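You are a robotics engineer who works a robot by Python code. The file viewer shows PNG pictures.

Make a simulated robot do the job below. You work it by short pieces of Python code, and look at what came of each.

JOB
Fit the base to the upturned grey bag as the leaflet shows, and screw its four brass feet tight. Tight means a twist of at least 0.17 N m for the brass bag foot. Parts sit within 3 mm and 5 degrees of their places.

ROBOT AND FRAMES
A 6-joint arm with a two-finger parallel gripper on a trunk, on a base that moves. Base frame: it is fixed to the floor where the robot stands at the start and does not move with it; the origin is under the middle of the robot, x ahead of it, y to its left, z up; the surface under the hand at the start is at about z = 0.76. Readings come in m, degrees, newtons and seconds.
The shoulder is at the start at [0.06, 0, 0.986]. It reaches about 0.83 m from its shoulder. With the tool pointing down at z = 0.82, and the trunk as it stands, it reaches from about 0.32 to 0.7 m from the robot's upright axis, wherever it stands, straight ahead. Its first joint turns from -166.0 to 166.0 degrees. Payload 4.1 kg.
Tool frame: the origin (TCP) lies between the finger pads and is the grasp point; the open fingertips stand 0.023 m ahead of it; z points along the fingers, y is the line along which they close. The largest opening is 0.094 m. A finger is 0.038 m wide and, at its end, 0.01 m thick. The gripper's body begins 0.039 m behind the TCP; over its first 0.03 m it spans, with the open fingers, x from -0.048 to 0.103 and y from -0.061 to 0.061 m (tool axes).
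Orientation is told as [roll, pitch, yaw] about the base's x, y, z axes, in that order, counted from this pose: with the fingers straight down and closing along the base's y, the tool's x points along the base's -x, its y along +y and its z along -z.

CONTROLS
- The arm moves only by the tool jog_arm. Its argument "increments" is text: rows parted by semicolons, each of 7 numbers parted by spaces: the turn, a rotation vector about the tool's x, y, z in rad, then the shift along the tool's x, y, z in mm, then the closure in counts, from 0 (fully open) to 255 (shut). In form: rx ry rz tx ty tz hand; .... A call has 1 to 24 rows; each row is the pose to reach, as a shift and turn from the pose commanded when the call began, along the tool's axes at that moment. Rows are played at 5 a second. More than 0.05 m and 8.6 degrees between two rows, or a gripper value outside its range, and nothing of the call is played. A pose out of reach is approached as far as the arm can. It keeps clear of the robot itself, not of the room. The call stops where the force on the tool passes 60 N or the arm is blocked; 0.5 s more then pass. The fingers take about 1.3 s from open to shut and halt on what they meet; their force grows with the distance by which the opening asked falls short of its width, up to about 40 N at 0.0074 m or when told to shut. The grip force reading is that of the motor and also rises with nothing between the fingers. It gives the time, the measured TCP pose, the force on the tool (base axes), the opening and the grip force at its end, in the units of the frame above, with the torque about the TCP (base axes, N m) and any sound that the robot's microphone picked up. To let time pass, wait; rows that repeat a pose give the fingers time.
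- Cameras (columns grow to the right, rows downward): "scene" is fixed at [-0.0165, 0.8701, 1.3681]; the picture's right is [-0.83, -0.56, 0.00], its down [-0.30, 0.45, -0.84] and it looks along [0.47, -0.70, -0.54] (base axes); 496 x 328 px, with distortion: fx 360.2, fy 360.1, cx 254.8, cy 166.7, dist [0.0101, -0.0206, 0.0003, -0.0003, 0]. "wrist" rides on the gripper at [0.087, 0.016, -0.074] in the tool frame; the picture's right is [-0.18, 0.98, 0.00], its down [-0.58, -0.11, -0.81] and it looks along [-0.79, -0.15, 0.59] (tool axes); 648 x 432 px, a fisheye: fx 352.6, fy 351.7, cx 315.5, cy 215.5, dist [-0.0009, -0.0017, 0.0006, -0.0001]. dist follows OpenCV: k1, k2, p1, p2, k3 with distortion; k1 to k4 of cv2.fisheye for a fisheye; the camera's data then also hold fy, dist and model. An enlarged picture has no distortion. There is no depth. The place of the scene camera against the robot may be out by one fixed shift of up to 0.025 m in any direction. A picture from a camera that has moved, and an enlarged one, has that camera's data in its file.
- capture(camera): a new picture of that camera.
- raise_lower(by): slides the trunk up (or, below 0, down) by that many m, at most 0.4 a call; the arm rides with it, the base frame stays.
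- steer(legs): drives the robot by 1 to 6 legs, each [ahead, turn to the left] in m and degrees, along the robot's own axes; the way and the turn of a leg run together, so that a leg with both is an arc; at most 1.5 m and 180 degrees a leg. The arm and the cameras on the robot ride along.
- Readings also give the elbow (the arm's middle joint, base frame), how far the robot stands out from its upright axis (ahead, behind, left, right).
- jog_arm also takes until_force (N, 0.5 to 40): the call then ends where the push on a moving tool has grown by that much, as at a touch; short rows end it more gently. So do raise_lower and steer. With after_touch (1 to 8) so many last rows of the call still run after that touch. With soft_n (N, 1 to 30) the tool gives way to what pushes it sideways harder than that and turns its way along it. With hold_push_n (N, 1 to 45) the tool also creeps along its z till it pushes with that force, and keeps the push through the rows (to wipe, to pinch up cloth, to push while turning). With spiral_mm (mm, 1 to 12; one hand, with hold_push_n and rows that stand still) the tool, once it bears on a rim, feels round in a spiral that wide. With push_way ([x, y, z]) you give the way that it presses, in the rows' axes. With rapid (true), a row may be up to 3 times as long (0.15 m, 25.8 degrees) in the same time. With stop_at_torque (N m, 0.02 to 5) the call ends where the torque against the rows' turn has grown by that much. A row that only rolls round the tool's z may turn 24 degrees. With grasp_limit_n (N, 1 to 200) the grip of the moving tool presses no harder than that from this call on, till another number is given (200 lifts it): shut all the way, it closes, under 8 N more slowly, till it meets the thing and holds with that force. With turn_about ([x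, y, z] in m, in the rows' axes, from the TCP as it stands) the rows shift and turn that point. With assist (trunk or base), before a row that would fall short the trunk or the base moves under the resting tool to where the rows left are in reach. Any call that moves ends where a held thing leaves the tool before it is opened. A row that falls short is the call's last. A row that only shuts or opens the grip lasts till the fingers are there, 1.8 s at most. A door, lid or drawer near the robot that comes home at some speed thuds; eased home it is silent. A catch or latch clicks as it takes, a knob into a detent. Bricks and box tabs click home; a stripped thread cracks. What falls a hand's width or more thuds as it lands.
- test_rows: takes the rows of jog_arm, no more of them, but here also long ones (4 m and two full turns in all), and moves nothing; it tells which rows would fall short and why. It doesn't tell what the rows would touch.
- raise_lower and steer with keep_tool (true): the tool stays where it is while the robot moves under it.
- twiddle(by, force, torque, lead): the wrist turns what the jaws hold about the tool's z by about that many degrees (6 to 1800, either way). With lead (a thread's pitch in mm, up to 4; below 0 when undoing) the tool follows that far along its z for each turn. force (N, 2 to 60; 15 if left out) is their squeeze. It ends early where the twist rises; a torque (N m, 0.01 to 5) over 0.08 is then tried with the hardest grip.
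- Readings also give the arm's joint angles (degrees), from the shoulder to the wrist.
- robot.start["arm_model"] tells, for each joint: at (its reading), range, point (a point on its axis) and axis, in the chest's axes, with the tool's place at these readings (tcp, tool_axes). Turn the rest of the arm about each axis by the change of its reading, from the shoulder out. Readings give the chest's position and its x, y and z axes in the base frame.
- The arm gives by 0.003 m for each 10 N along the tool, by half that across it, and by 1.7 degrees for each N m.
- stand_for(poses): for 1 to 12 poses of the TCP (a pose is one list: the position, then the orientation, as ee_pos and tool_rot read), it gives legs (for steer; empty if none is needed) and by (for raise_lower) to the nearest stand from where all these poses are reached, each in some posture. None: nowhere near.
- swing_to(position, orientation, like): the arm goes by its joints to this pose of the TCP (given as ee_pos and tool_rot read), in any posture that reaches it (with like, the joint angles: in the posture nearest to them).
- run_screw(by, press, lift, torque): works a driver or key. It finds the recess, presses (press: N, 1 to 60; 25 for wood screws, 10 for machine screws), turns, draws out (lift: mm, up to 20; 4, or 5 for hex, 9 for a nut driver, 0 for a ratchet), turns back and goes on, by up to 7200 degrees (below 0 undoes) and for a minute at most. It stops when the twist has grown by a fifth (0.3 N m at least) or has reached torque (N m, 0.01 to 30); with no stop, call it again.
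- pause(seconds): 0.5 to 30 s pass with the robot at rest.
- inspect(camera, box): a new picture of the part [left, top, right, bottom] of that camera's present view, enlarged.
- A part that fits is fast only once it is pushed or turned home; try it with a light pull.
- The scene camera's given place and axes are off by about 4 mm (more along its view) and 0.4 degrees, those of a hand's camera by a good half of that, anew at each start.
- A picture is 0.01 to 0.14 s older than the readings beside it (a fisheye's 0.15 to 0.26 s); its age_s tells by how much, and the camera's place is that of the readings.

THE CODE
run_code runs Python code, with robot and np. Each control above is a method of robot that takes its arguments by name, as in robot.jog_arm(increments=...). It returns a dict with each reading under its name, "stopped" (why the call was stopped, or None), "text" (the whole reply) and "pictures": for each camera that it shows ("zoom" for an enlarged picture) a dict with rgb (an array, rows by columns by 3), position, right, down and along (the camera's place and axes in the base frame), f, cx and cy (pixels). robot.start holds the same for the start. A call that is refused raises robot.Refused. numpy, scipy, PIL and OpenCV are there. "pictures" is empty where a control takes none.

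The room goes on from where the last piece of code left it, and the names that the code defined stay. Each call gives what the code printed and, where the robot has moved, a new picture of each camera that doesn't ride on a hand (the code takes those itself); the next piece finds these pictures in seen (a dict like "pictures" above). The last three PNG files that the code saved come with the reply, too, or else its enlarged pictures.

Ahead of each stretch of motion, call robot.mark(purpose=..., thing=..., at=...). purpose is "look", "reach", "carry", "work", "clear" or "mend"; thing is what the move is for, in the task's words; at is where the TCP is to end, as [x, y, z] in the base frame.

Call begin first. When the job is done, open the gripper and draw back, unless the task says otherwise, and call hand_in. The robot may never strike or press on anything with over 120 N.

Request:
begin()

```text
The code runs in /workdir/runs/start0.
clock: 0.0
ee_pos: [0.3837, 0.1937, 1.0856]
tool_rot: [0.0, 0.0, 0.0]
ft_force: [-0.2, -0.4, 1.2]
wrist_torque: [0.01, -0.01, -0.02]
gripper_width: 0.094
grasp_force: 0.1
joint angles: [-30.9, 0.7, 0.0, 101.2, 0.0, 78.1, 30.9]
elbow: [0.0959, 0.022, 1.3003]
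trunk travel left (down, up): [-0.416, 0.174]
robot x, y, heading: [-0.0018, 0.0, 0.0]
stands out: [0.435, 0.255, 0.299, 0.268]
chest position: [0.0005, -0.0004, 0.9859]
chest axes: [[1.0, 0.0, 0.0], [0.0, 1.0, -0.0001], [0.0, 0.0001, 1.0]]
at 0 s; pictures: scene
```

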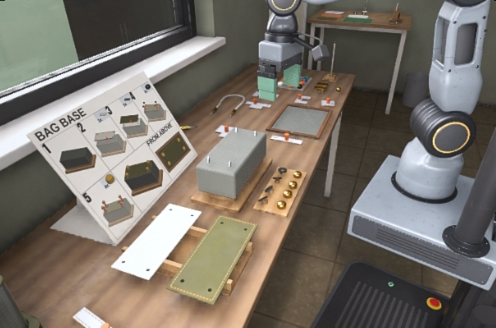

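```python
from PIL import Image
import cv2
print(robot.start.keys())
print(robot.start['arm_model'])
def save(p,name,scale=1):
    im=Image.fromarray(np.asarray(p['rgb']).astype(np.uint8))
    if scale!=1: im=im.resize((int(im.width*scale),int(im.height*scale)),Image.LANCZOS)
    im.save(name)
r=robot.inspect(camera='scene',box=[20,60,210,250]); z1=r['pictures']['zoom']; print({k:(v if k!='rgb' else v.shape) for k,v in z1.items()}); save(z1,'a.png')
r=robot.inspect(camera='scene',box=[180,110,320,230]); z2=r['pictures']['zoom']; save(z2,'b.png')
r=robot.inspect(camera='scene',box=[100,190,270,315]); z3=r['pictures']['zoom']; save(z3,'c.png')
```

```text
dict_keys(['stopped', 'text', 'clock', 'ee_pos', 'tool_rot', 'ft_force', 'wrist_torque', 'gripper_width', 'grasp_force', 'joint angles', 'elbow', 'trunk travel left (down, up)', 'robot x, y, heading', 'stands out', 'chest position', 'chest axes', 'pictures', 'arm_model'])
{'at': [-30.9, 0.75, 0.0, 101.15, 0.0, 78.1, 30.91], 'range': [[-164.0, 164.0], [-84.0, 118.0], [0.0, 0.0], [2.0, 147.0], [-164.0, 164.0], [-115.0, 115.0], [-172.0, 172.0]], 'point': [[0.06, -0.0001, -0.1608], [0.06, -0.0001, 0.0001], [0.0611, 0.0005, 0.0937], [0.0946, 0.0206, 0.3117], [0.1915, 0.0786, 0.325], [0.3838, 0.1937, 0.2777], [0.3838, 0.1937, 0.2077]], 'axis': [[0.0, 0.0001, -1.0], [-0.5136, 0.858, 0.0001], [0.0, 0.0, 0.0], [-0.5136, 0.858, 0.0001], [0.8396, 0.5026, -0.2062], [-0.5136, 0.858, 0.0], [0.0, 0.0001, -1.0]], 'slides': [False, False, False, False, False, False, False], 'tcp': [0.3838, 0.1937, 0.1007], 'tool_axes': [[-1.0, 0.0, 0.0], [0.0, 1.0, 0.0001], [0.0, 0.0001, -1.0]]}
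{'position': array([-0.0165,  0.8701,  1.3681]), 'right': array([-0.8307, -0.5567,  0.    ]), 'down': array([-0.3023,  0.451 , -0.8398]), 'along': array([ 0.4675, -0.6976, -0.543 ]), 'f': 614.7, 'cx': 436.6, 'cy': 182.2, 'age_s': 0.05, 'rgb': (324, 496, 3)}
at 0 s; pictures: a.png, b.png, c.png
```

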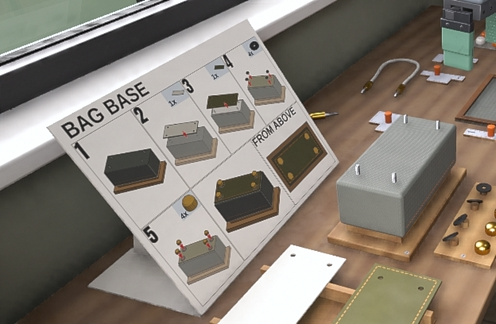

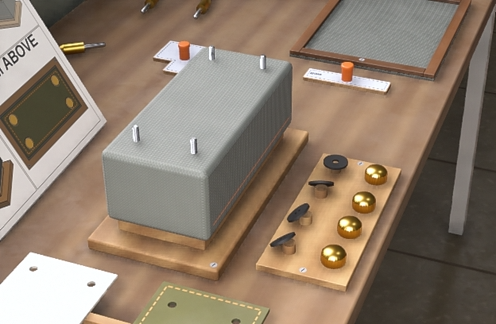

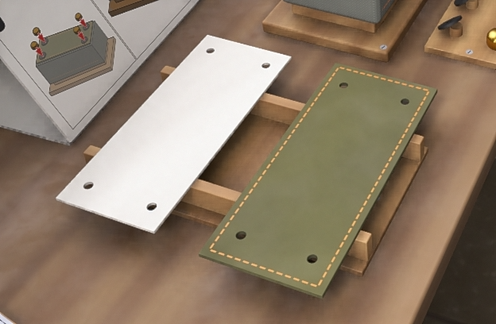

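```python
def zoom(cam,box,name,scale=2):
    r=robot.inspect(camera=cam,box=box); z=r['pictures']['zoom']; save(z,name,scale); return z
za=zoom('scene',[70,95,150,160],'a.png')
zb=zoom('scene',[110,75,190,135],'b.png')
zc=zoom('scene',[70,160,170,235],'c.png')
```

```text
at 0 s; pictures: a.png, b.png, c.png
```

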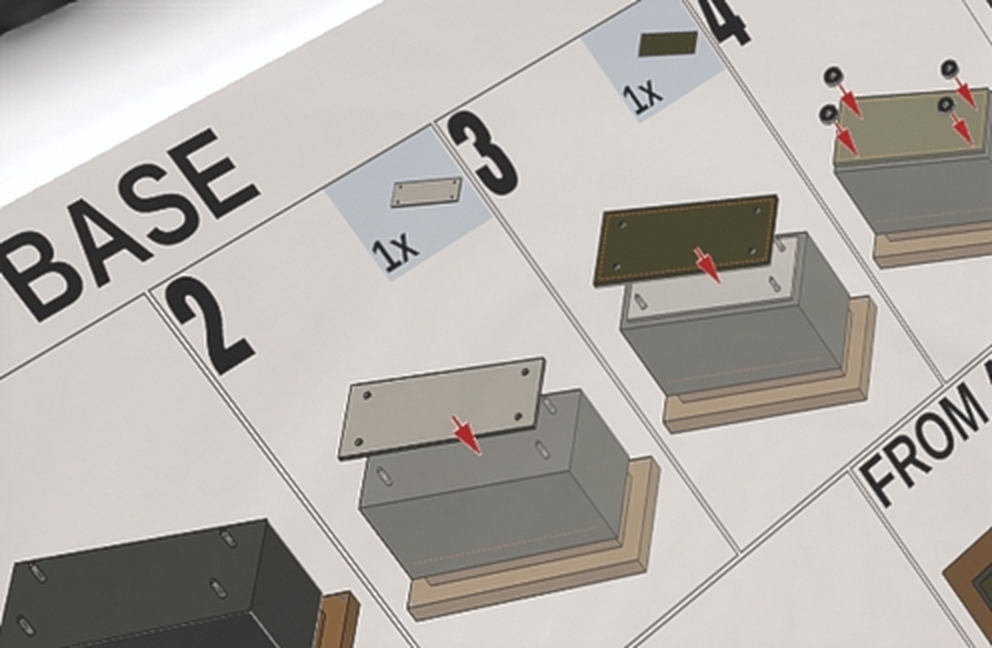

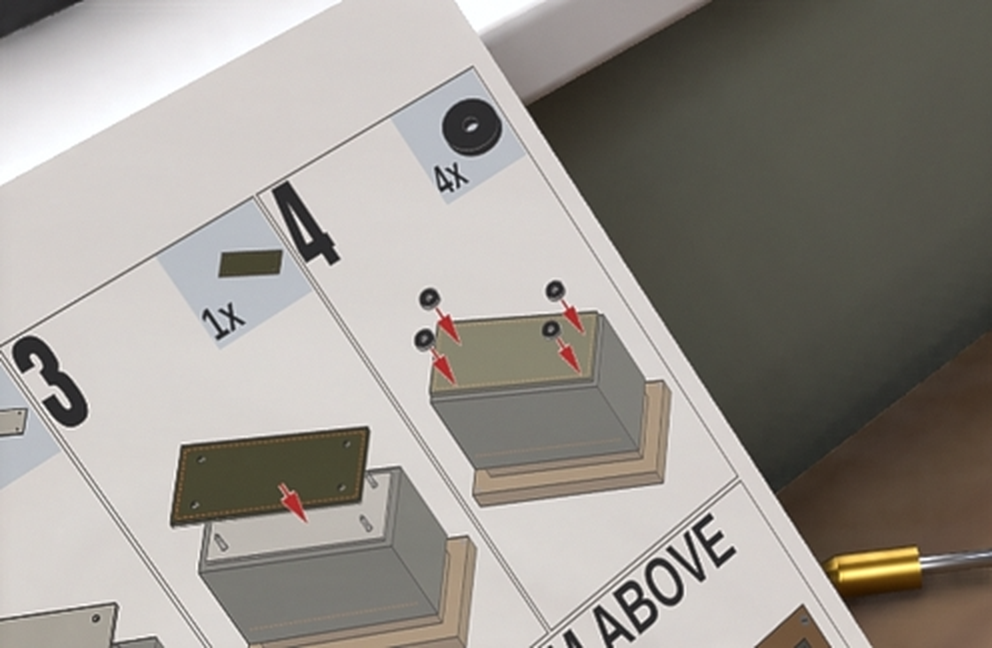

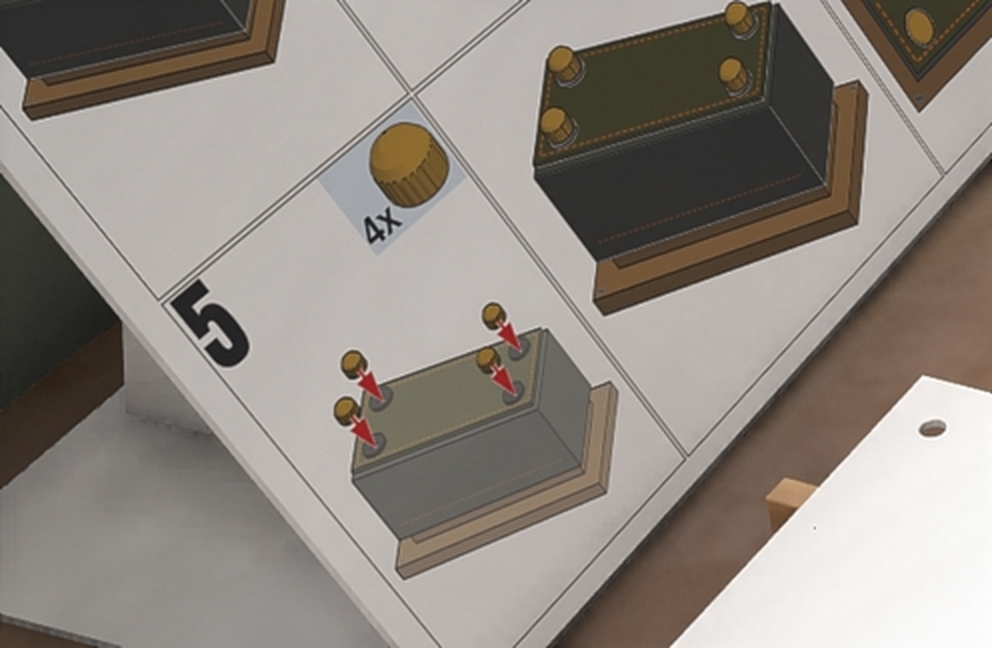

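```python
za=zoom('scene',[120,120,200,200],'a.png')
zw=zoom('scene',[240,160,320,220],'b.png')
zs=zoom('scene',[190,115,280,180],'c.png')
```

```text
at 0 s; pictures: a.png, b.png, c.png
```

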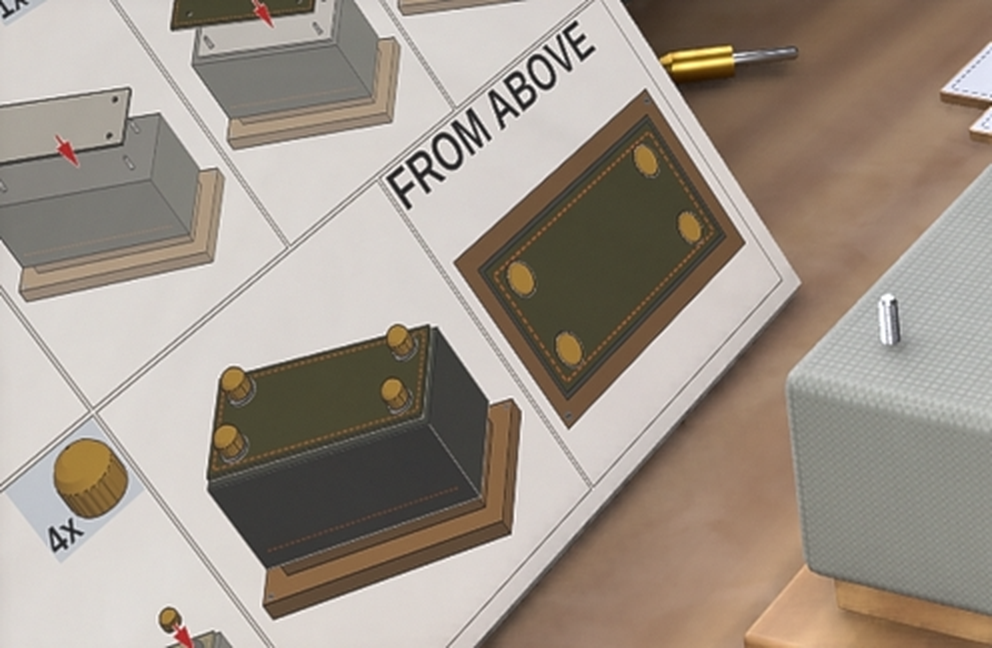

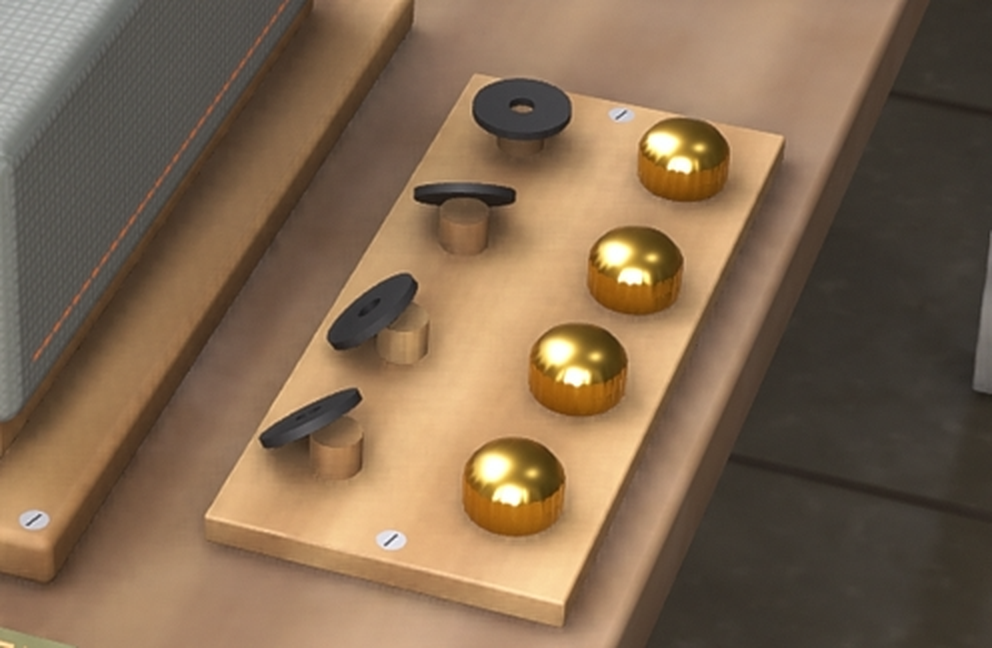

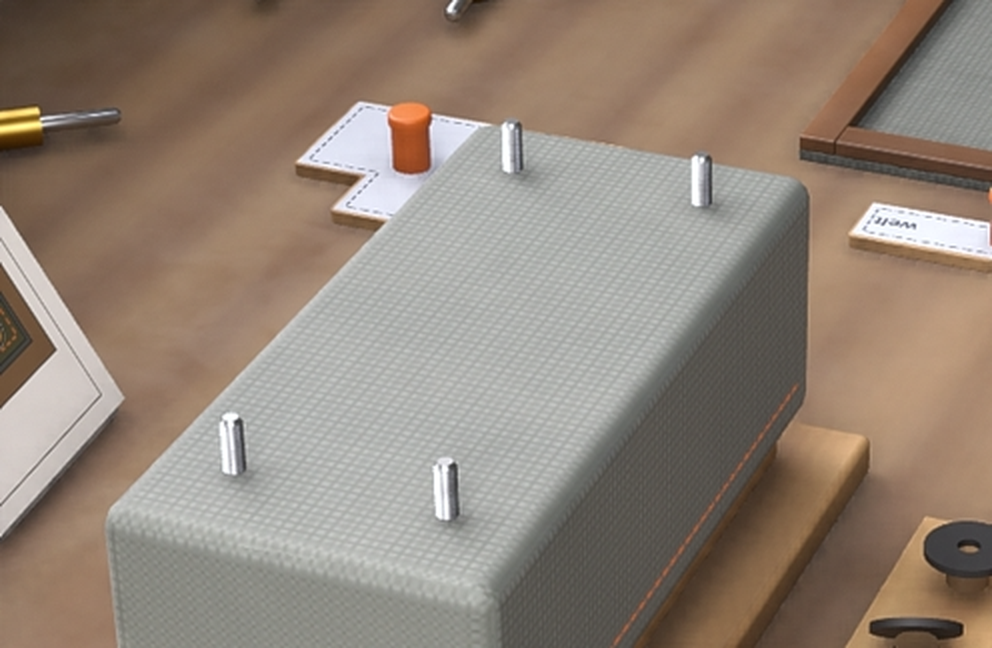

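```python
r=robot.capture(camera='wrist'); w0=r['pictures']['wrist']; print({k:(v if k!='rgb' else v.shape) for k,v in w0.items()}); save(w0,'a.png',2)
r=robot.capture(camera='scene'); s0=r['pictures']['scene']; print({k:(v if k!='rgb' else v.shape) for k,v in s0.items()}); save(s0,'b.png',2)
print(r['text'])
```

```text
{'position': array([0.2988, 0.2101, 1.1599]), 'right': array([1.822e-01, 9.833e-01, 1.000e-04]), 'down': array([ 0.5821, -0.1079,  0.8059]), 'along': array([ 0.7924, -0.1468, -0.592 ]), 'f': 352.6, 'cx': 315.5, 'cy': 215.5, 'fy': 351.7, 'dist': array([-0.0009, -0.0017,  0.0006, -0.0001]), 'model': 'fisheye', 'age_s': 0.207, 'rgb': (432, 648, 3)}
{'position': array([-0.0165,  0.8701,  1.3681]), 'right': array([-0.8307, -0.5567,  0.    ]), 'down': array([-0.3023,  0.451 , -0.8398]), 'along': array([ 0.4675, -0.6976, -0.543 ]), 'f': 360.2, 'cx': 254.8, 'cy': 166.7, 'fy': 360.1, 'dist': array([ 0.0101, -0.0206,  0.0003, -0.0003,  0.    ]), 'model': 'radial', 'age_s': 0.05, 'rgb': (328, 496, 3)}
taken
at 0 s; pictures: a.png, b.png
```

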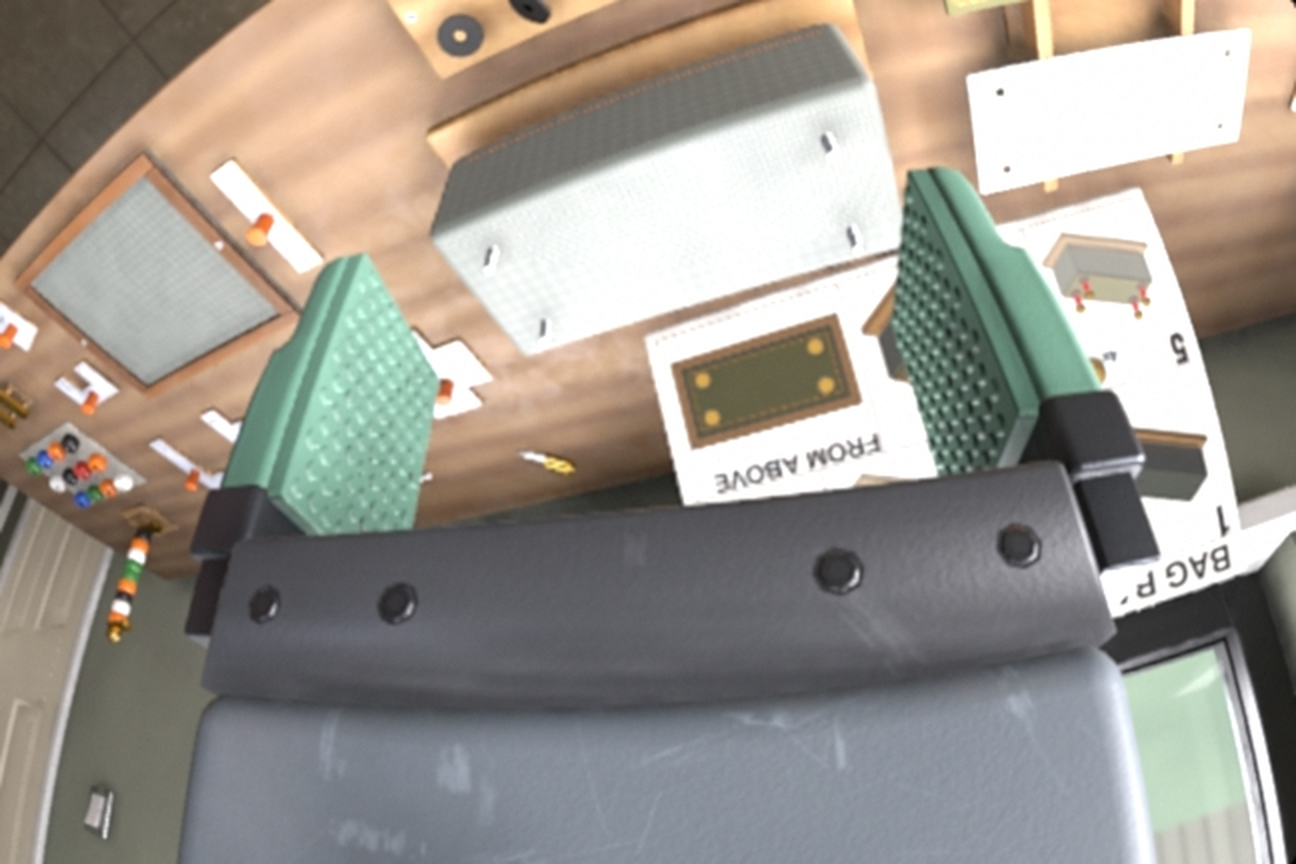

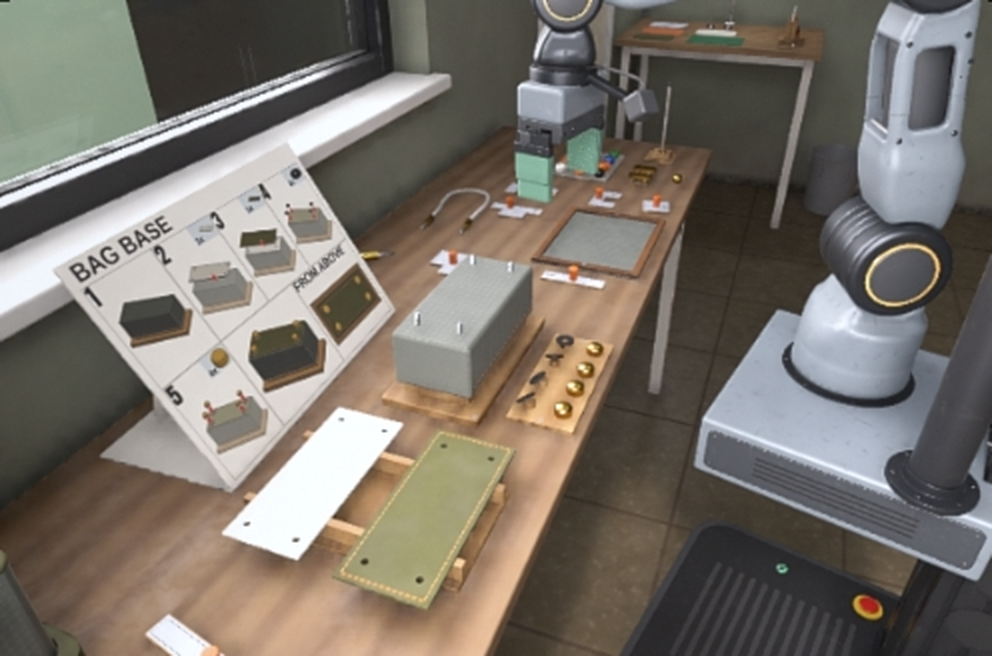

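```python
from scipy.spatial.transform import Rotation as Rot
from scipy.optimize import least_squares
np.set_printoptions(precision=4,suppress=True,linewidth=150)
def ray(p,u,v):
    f=p['f']; fy=p.get('fy',f)
    K=np.array([[f,0,p['cx']],[0,fy,p['cy']],[0,0,1.]])
    pt=np.array([[[u,v]]],float)
    m=p.get('model')
    if m=='fisheye': x,y=cv2.fisheye.undistortPoints(pt,K,np.array(p['dist'],float))[0,0]
    elif m=='radial': x,y=cv2.undistortPoints(pt,K,np.array(p['dist'],float))[0,0]
    else: x,y=(u-p['cx'])/f,(v-p['cy'])/fy
    d=x*np.array(p['right'])+y*np.array(p['down'])+np.array(p['along'])
    return np.array(p['position'],float),d/np.linalg.norm(d)
def proj(p,P):
    P=np.atleast_2d(np.array(P,float))-np.array(p['position'])
    c=np.stack([P@np.array(p['right']),P@np.array(p['down']),P@np.array(p['along'])],1)
    f=p['f']; fy=p.get('fy',f)
    K=np.array([[f,0,p['cx']],[0,fy,p['cy']],[0,0,1.]])
    m=p.get('model')
    if m=='fisheye': uv=cv2.fisheye.projectPoints(c[None],np.zeros(3),np.zeros(3),K,np.array(p['dist'],float))[0][0]
    elif m=='radial': uv=cv2.projectPoints(c,np.zeros(3),np.zeros(3),K,np.array(p['dist'],float))[0][:,0]
    else: uv=np.stack([c[:,0]/c[:,2]*f+p['cx'],c[:,1]/c[:,2]*fy+p['cy']],1)
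    return uv
def atz(p,u,v,z):
    o,d=ray(p,u,v); return o+d*(z-o[2])/d[2]
def tri(rays):
    A=np.zeros((3,3));b=np.zeros(3)
    for o,d in rays:
        M=np.eye(3)-np.outer(d,d);A+=M;b+=M@o
    P=np.linalg.solve(A,b)
    return P,[np.linalg.norm((np.eye(3)-np.outer(d,d))@(P-o)) for o,d in rays]
def info(p): print({k:(v if k!='rgb' else v.shape) for k,v in p.items()})
wa=zoom('wrist',[210,105,310,185],'a.png'); info(wa)
wb=zoom('wrist',[370,55,470,135],'b.png'); info(wb)
wc=zoom('wrist',[470,0,640,110],'c.png'); info(wc)
info(zs)
```

```text
{'position': array([0.2988, 0.2101, 1.1599]), 'right': array([0.1822, 0.9833, 0.0001]), 'down': array([ 0.5821, -0.1079,  0.8059]), 'along': array([ 0.7924, -0.1468, -0.592 ]), 'f': 2132.9, 'cx': 681.2, 'cy': 774.6, 'age_s': 0.207, 'rgb': (648, 648, 3)}
{'position': array([0.2988, 0.2101, 1.1599]), 'right': array([0.1822, 0.9833, 0.0001]), 'down': array([ 0.5821, -0.1079,  0.8059]), 'along': array([ 0.7924, -0.1468, -0.592 ]), 'f': 1854.8, 'cx': -294.3, 'cy': 1032.7, 'age_s': 0.207, 'rgb': (648, 648, 3)}
{'position': array([0.2988, 0.2101, 1.1599]), 'right': array([0.1822, 0.9833, 0.0001]), 'down': array([ 0.5821, -0.1079,  0.8059]), 'along': array([ 0.7924, -0.1468, -0.592 ]), 'f': 546.3, 'cx': -265.0, 'cy': 718.4, 'age_s': 0.207, 'rgb': (648, 648, 3)}
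{'position': array([-0.0165,  0.8701,  1.3681]), 'right': array([-0.8307, -0.5567,  0.    ]), 'down': array([-0.3023,  0.451 , -0.8398]), 'along': array([ 0.4675, -0.6976, -0.543 ]), 'f': 1796.0, 'cx': 346.7, 'cy': 258.0, 'age_s': 0.05, 'rgb': (324, 496, 3)}
at 0 s; pictures: a.png, b.png, c.png
```

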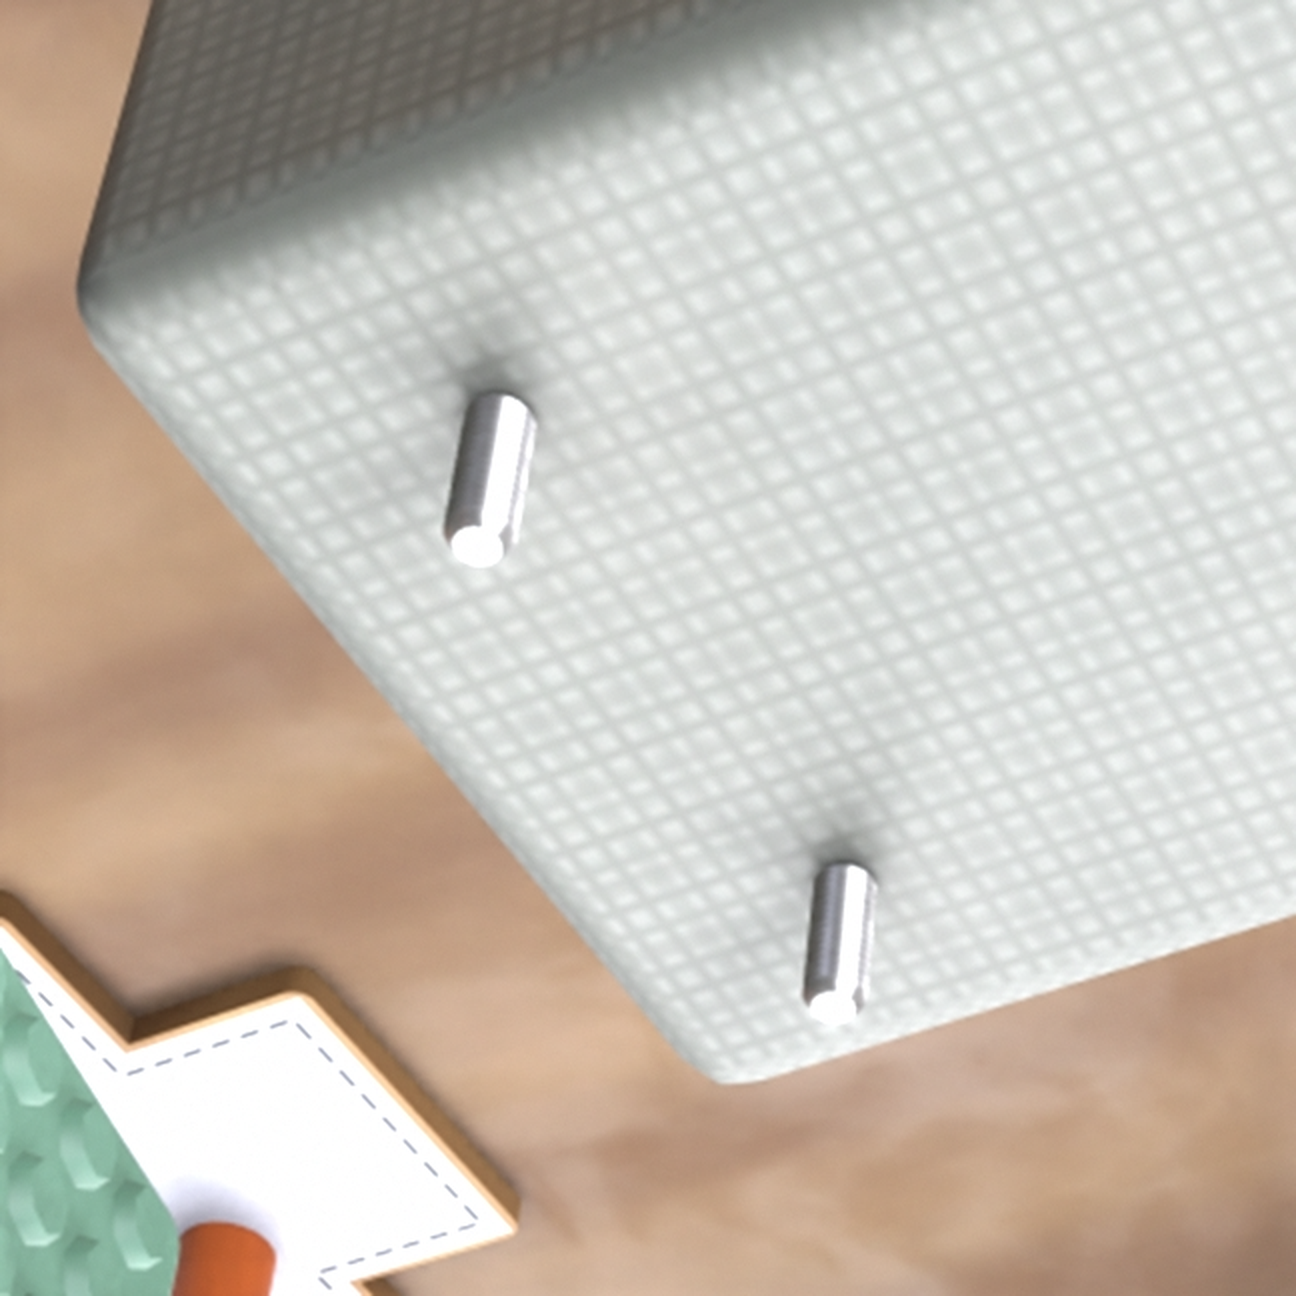

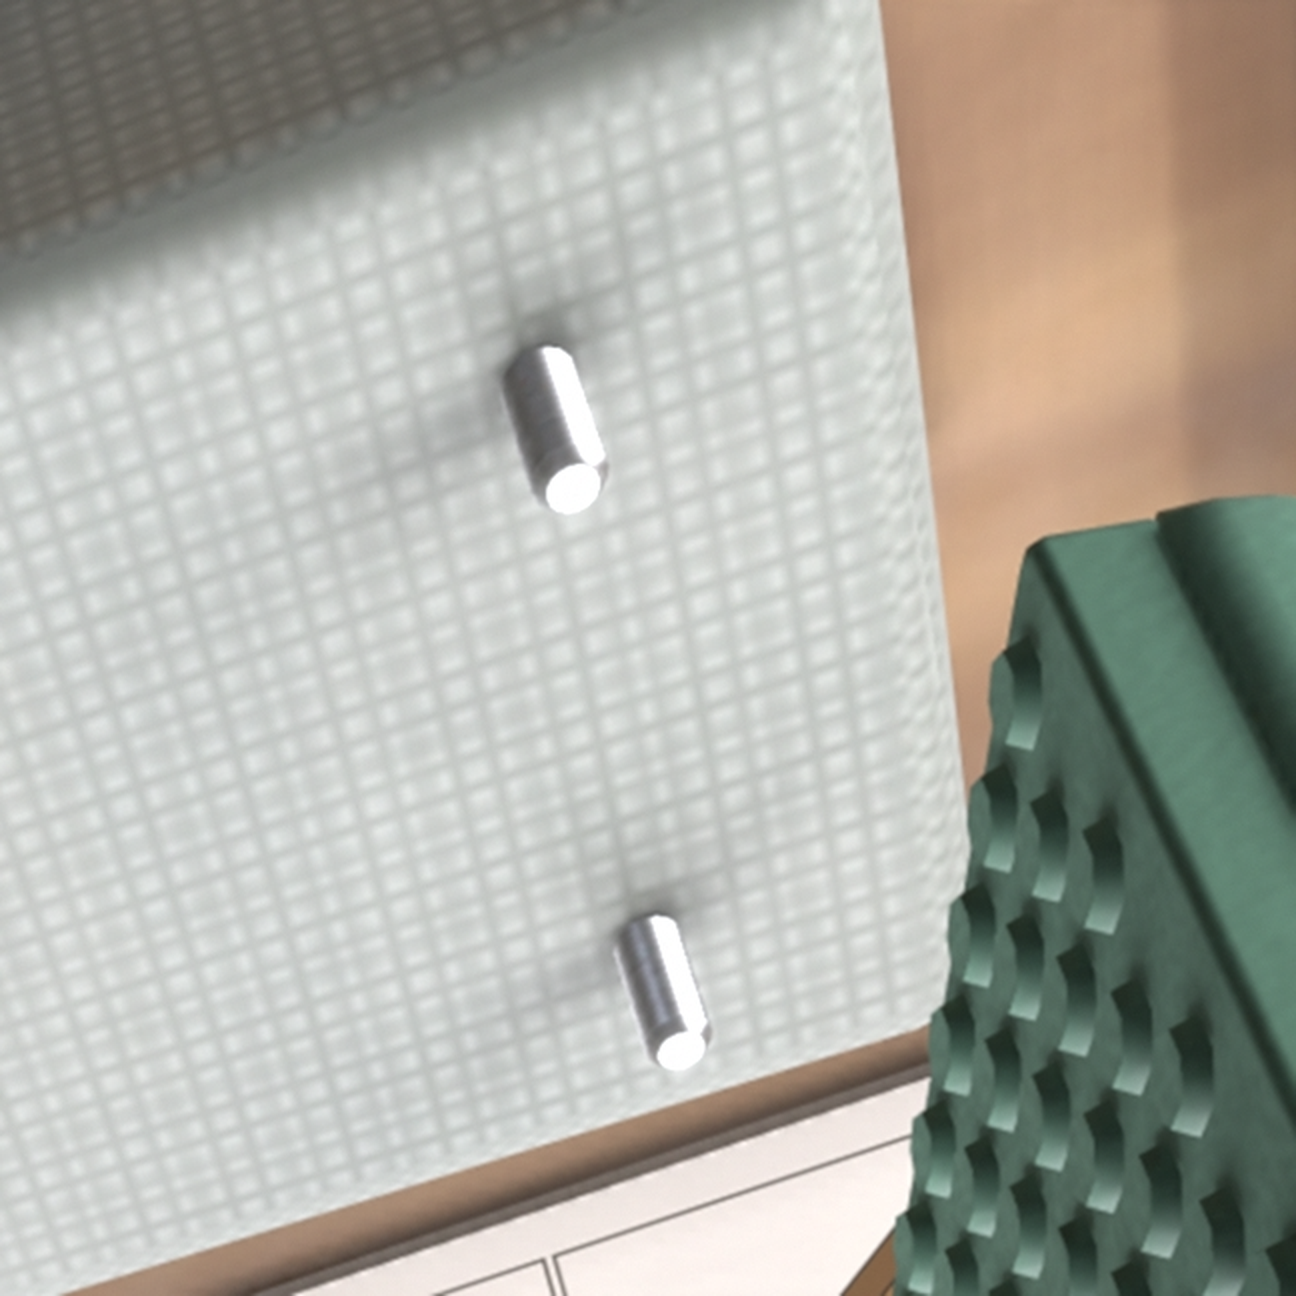

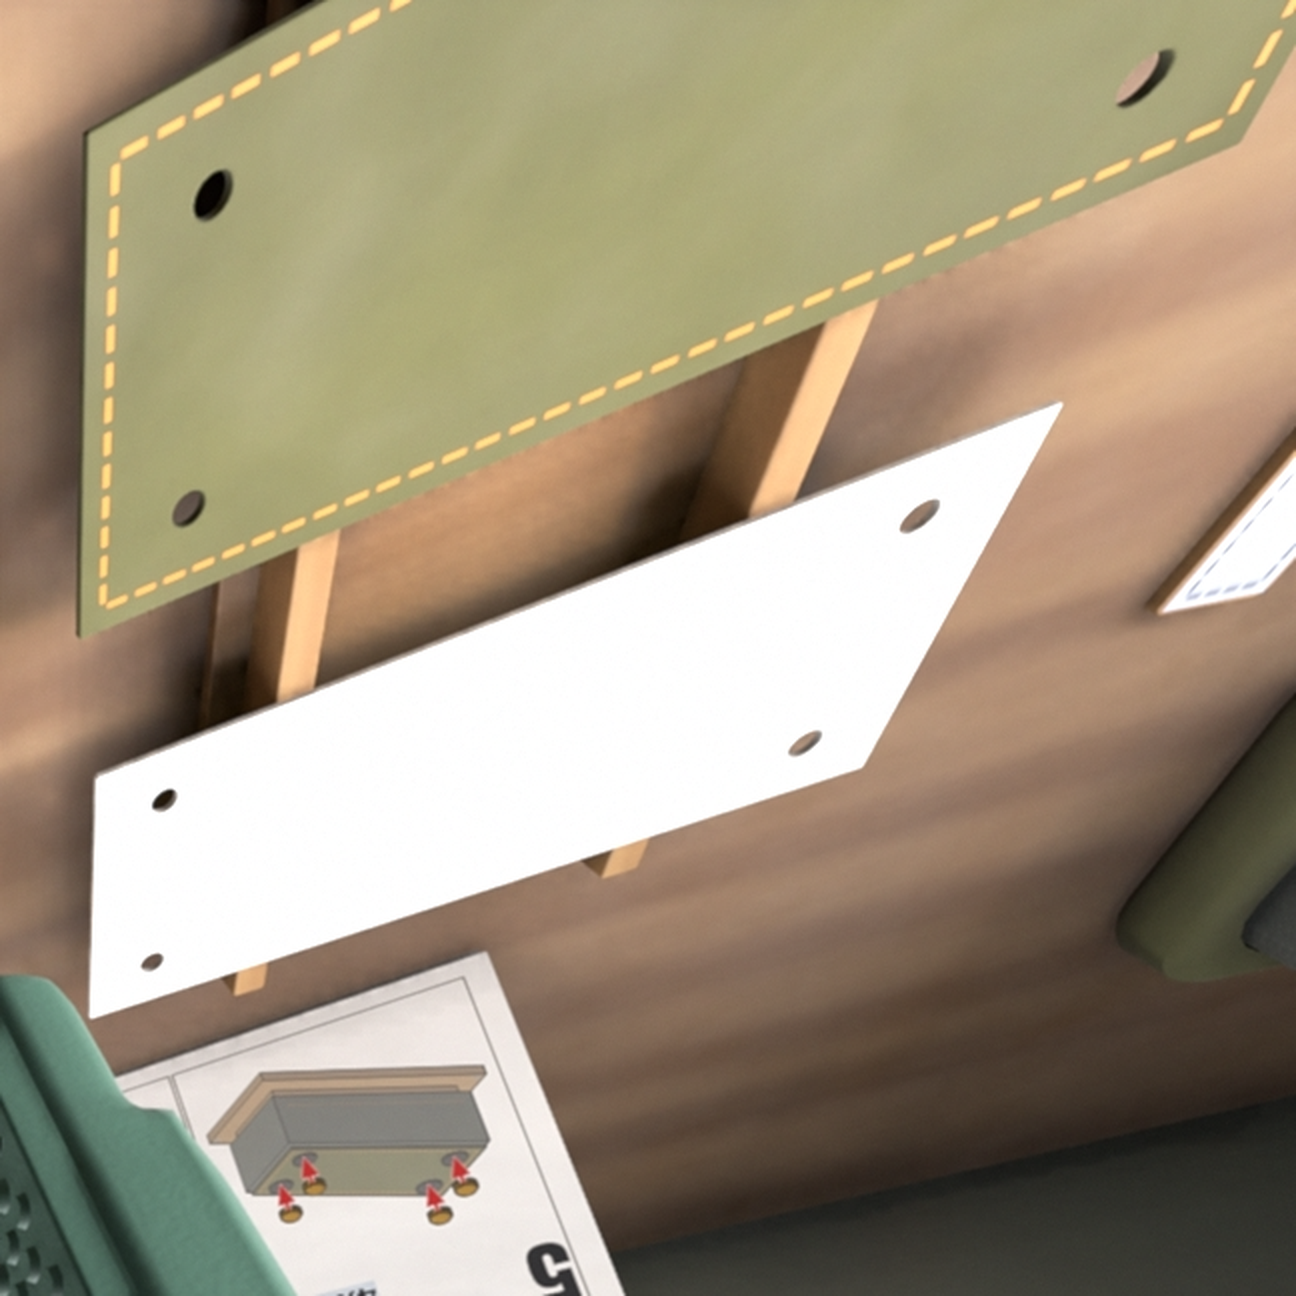

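```python
sw=zoom('scene',[105,198,210,285],'a.png'); info(sw)
sg=zoom('scene',[160,210,265,308],'b.png'); info(sg)
ww=zoom('wrist',[190,0,400,20],'c.png'); info(ww)
```

```text
{'position': array([-0.0165,  0.8701,  1.3681]), 'right': array([-0.8307, -0.5567,  0.    ]), 'down': array([-0.3023,  0.451 , -0.8398]), 'along': array([ 0.4675, -0.6976, -0.543 ]), 'f': 1343.6, 'cx': 610.3, 'cy': -116.6, 'age_s': 0.05, 'rgb': (324, 496, 3)}
{'position': array([-0.0165,  0.8701,  1.3681]), 'right': array([-0.8307, -0.5567,  0.    ]), 'down': array([-0.3023,  0.451 , -0.8398]), 'along': array([ 0.4675, -0.6976, -0.543 ]), 'f': 1193.8, 'cx': 388.0, 'cy': -143.7, 'age_s': 0.05, 'rgb': (324, 496, 3)}
{'position': array([0.2988, 0.2101, 1.1599]), 'right': array([0.1822, 0.9833, 0.0001]), 'down': array([ 0.5821, -0.1079,  0.8059]), 'along': array([ 0.7924, -0.1468, -0.592 ]), 'f': 908.8, 'cx': 391.7, 'cy': 943.8, 'age_s': 0.207, 'rgb': (648, 648, 3)}
at 0 s; pictures: a.png, b.png, c.png
```

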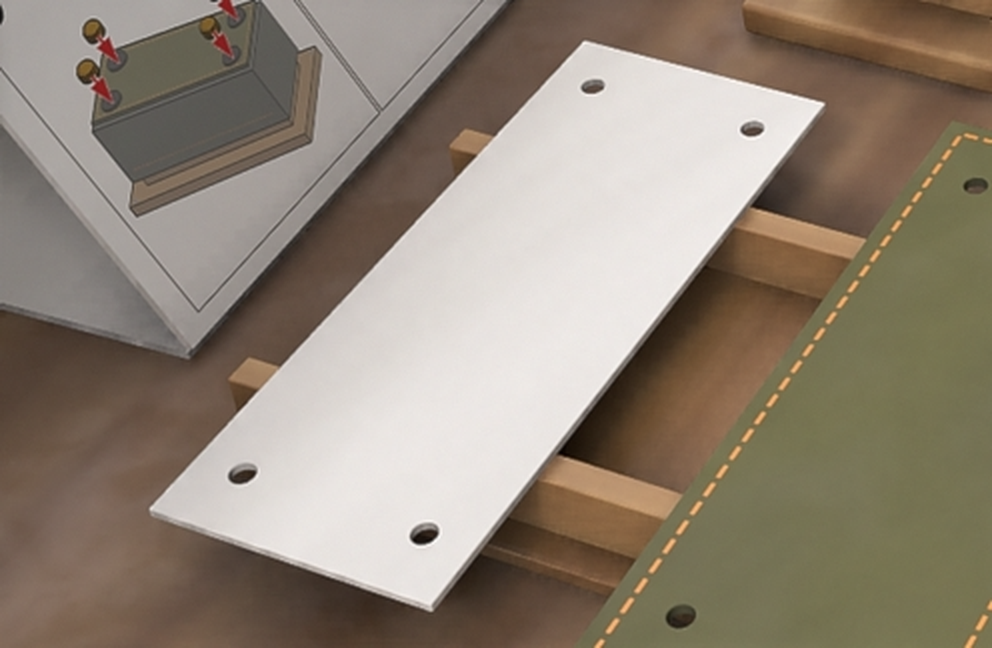

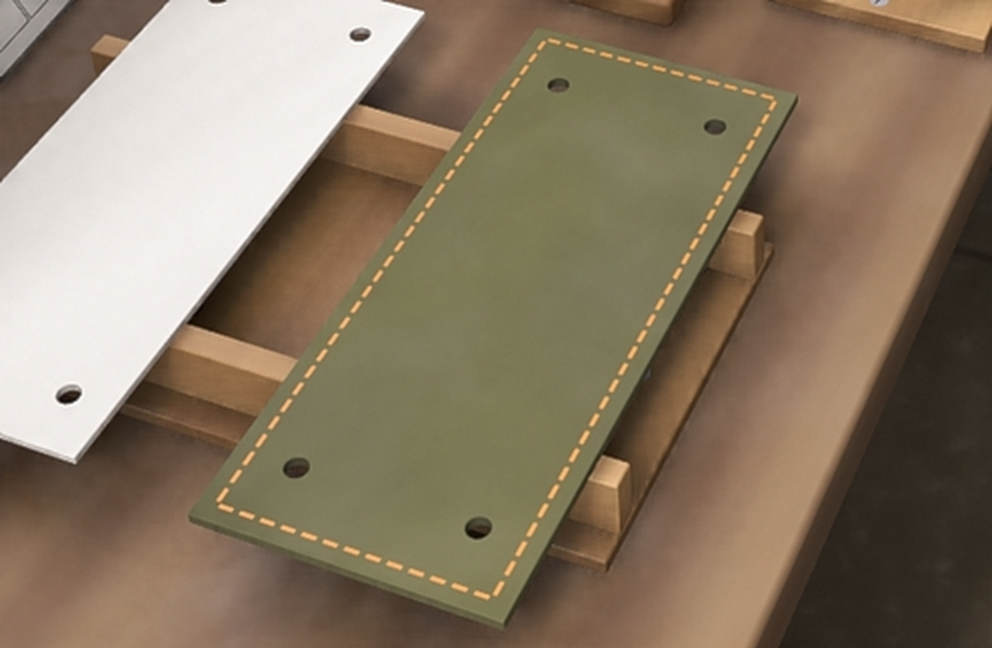

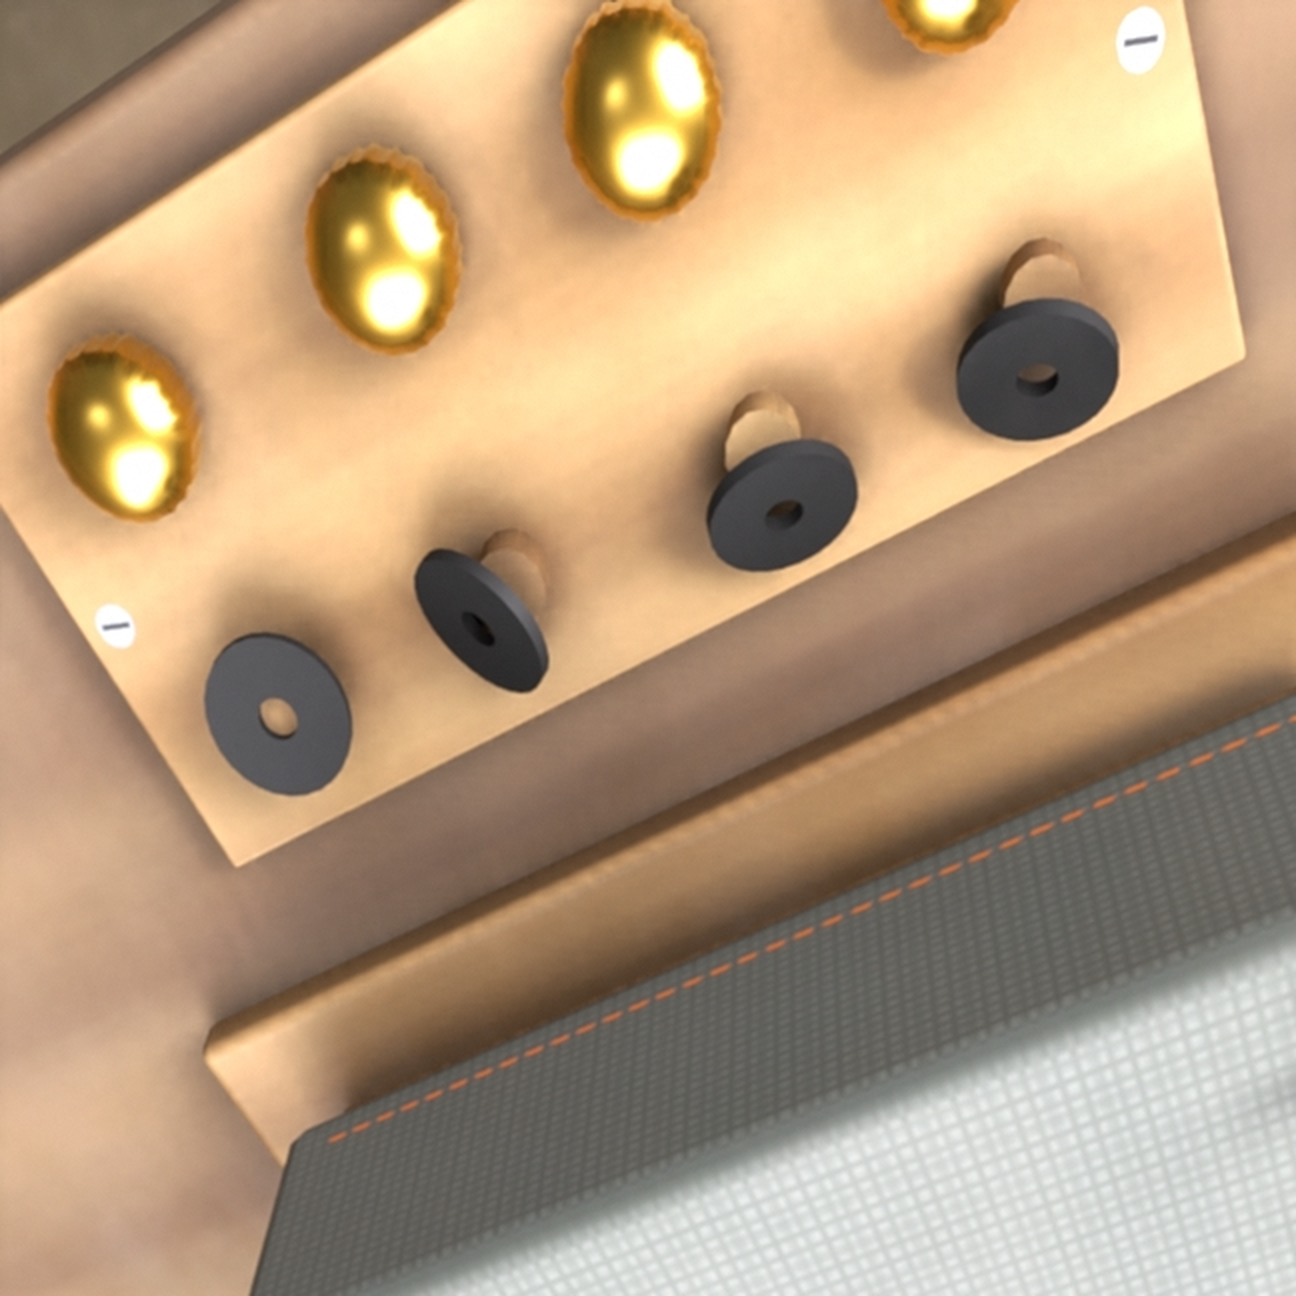

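```python
sf=zoom('scene',[250,55,310,105],'a.png'); info(sf)
wf1=zoom('wrist',[110,110,250,270],'b.png',1.5); info(wf1)
wf2=zoom('wrist',[420,70,560,240],'c.png',1.5); info(wf2)
```

```text
{'position': array([-0.0165,  0.8701,  1.3681]), 'right': array([-0.8307, -0.5567,  0.    ]), 'down': array([-0.3023,  0.451 , -0.8398]), 'along': array([ 0.4675, -0.6976, -0.543 ]), 'f': 2334.8, 'cx': 84.4, 'cy': 724.0, 'age_s': 0.05, 'rgb': (324, 496, 3)}
{'position': array([0.2988, 0.2101, 1.1599]), 'right': array([0.1822, 0.9833, 0.0001]), 'down': array([ 0.5821, -0.1079,  0.8059]), 'along': array([ 0.7924, -0.1468, -0.592 ]), 'f': 1225.0, 'cx': 858.0, 'cy': 431.1, 'age_s': 0.207, 'rgb': (648, 648, 3)}
{'position': array([0.2988, 0.2101, 1.1599]), 'right': array([0.1822, 0.9833, 0.0001]), 'down': array([ 0.5821, -0.1079,  0.8059]), 'along': array([ 0.7924, -0.1468, -0.592 ]), 'f': 1045.0, 'cx': -305.7, 'cy': 560.6, 'age_s': 0.207, 'rgb': (648, 648, 3)}
at 0 s; pictures: a.png, b.png, c.png
```

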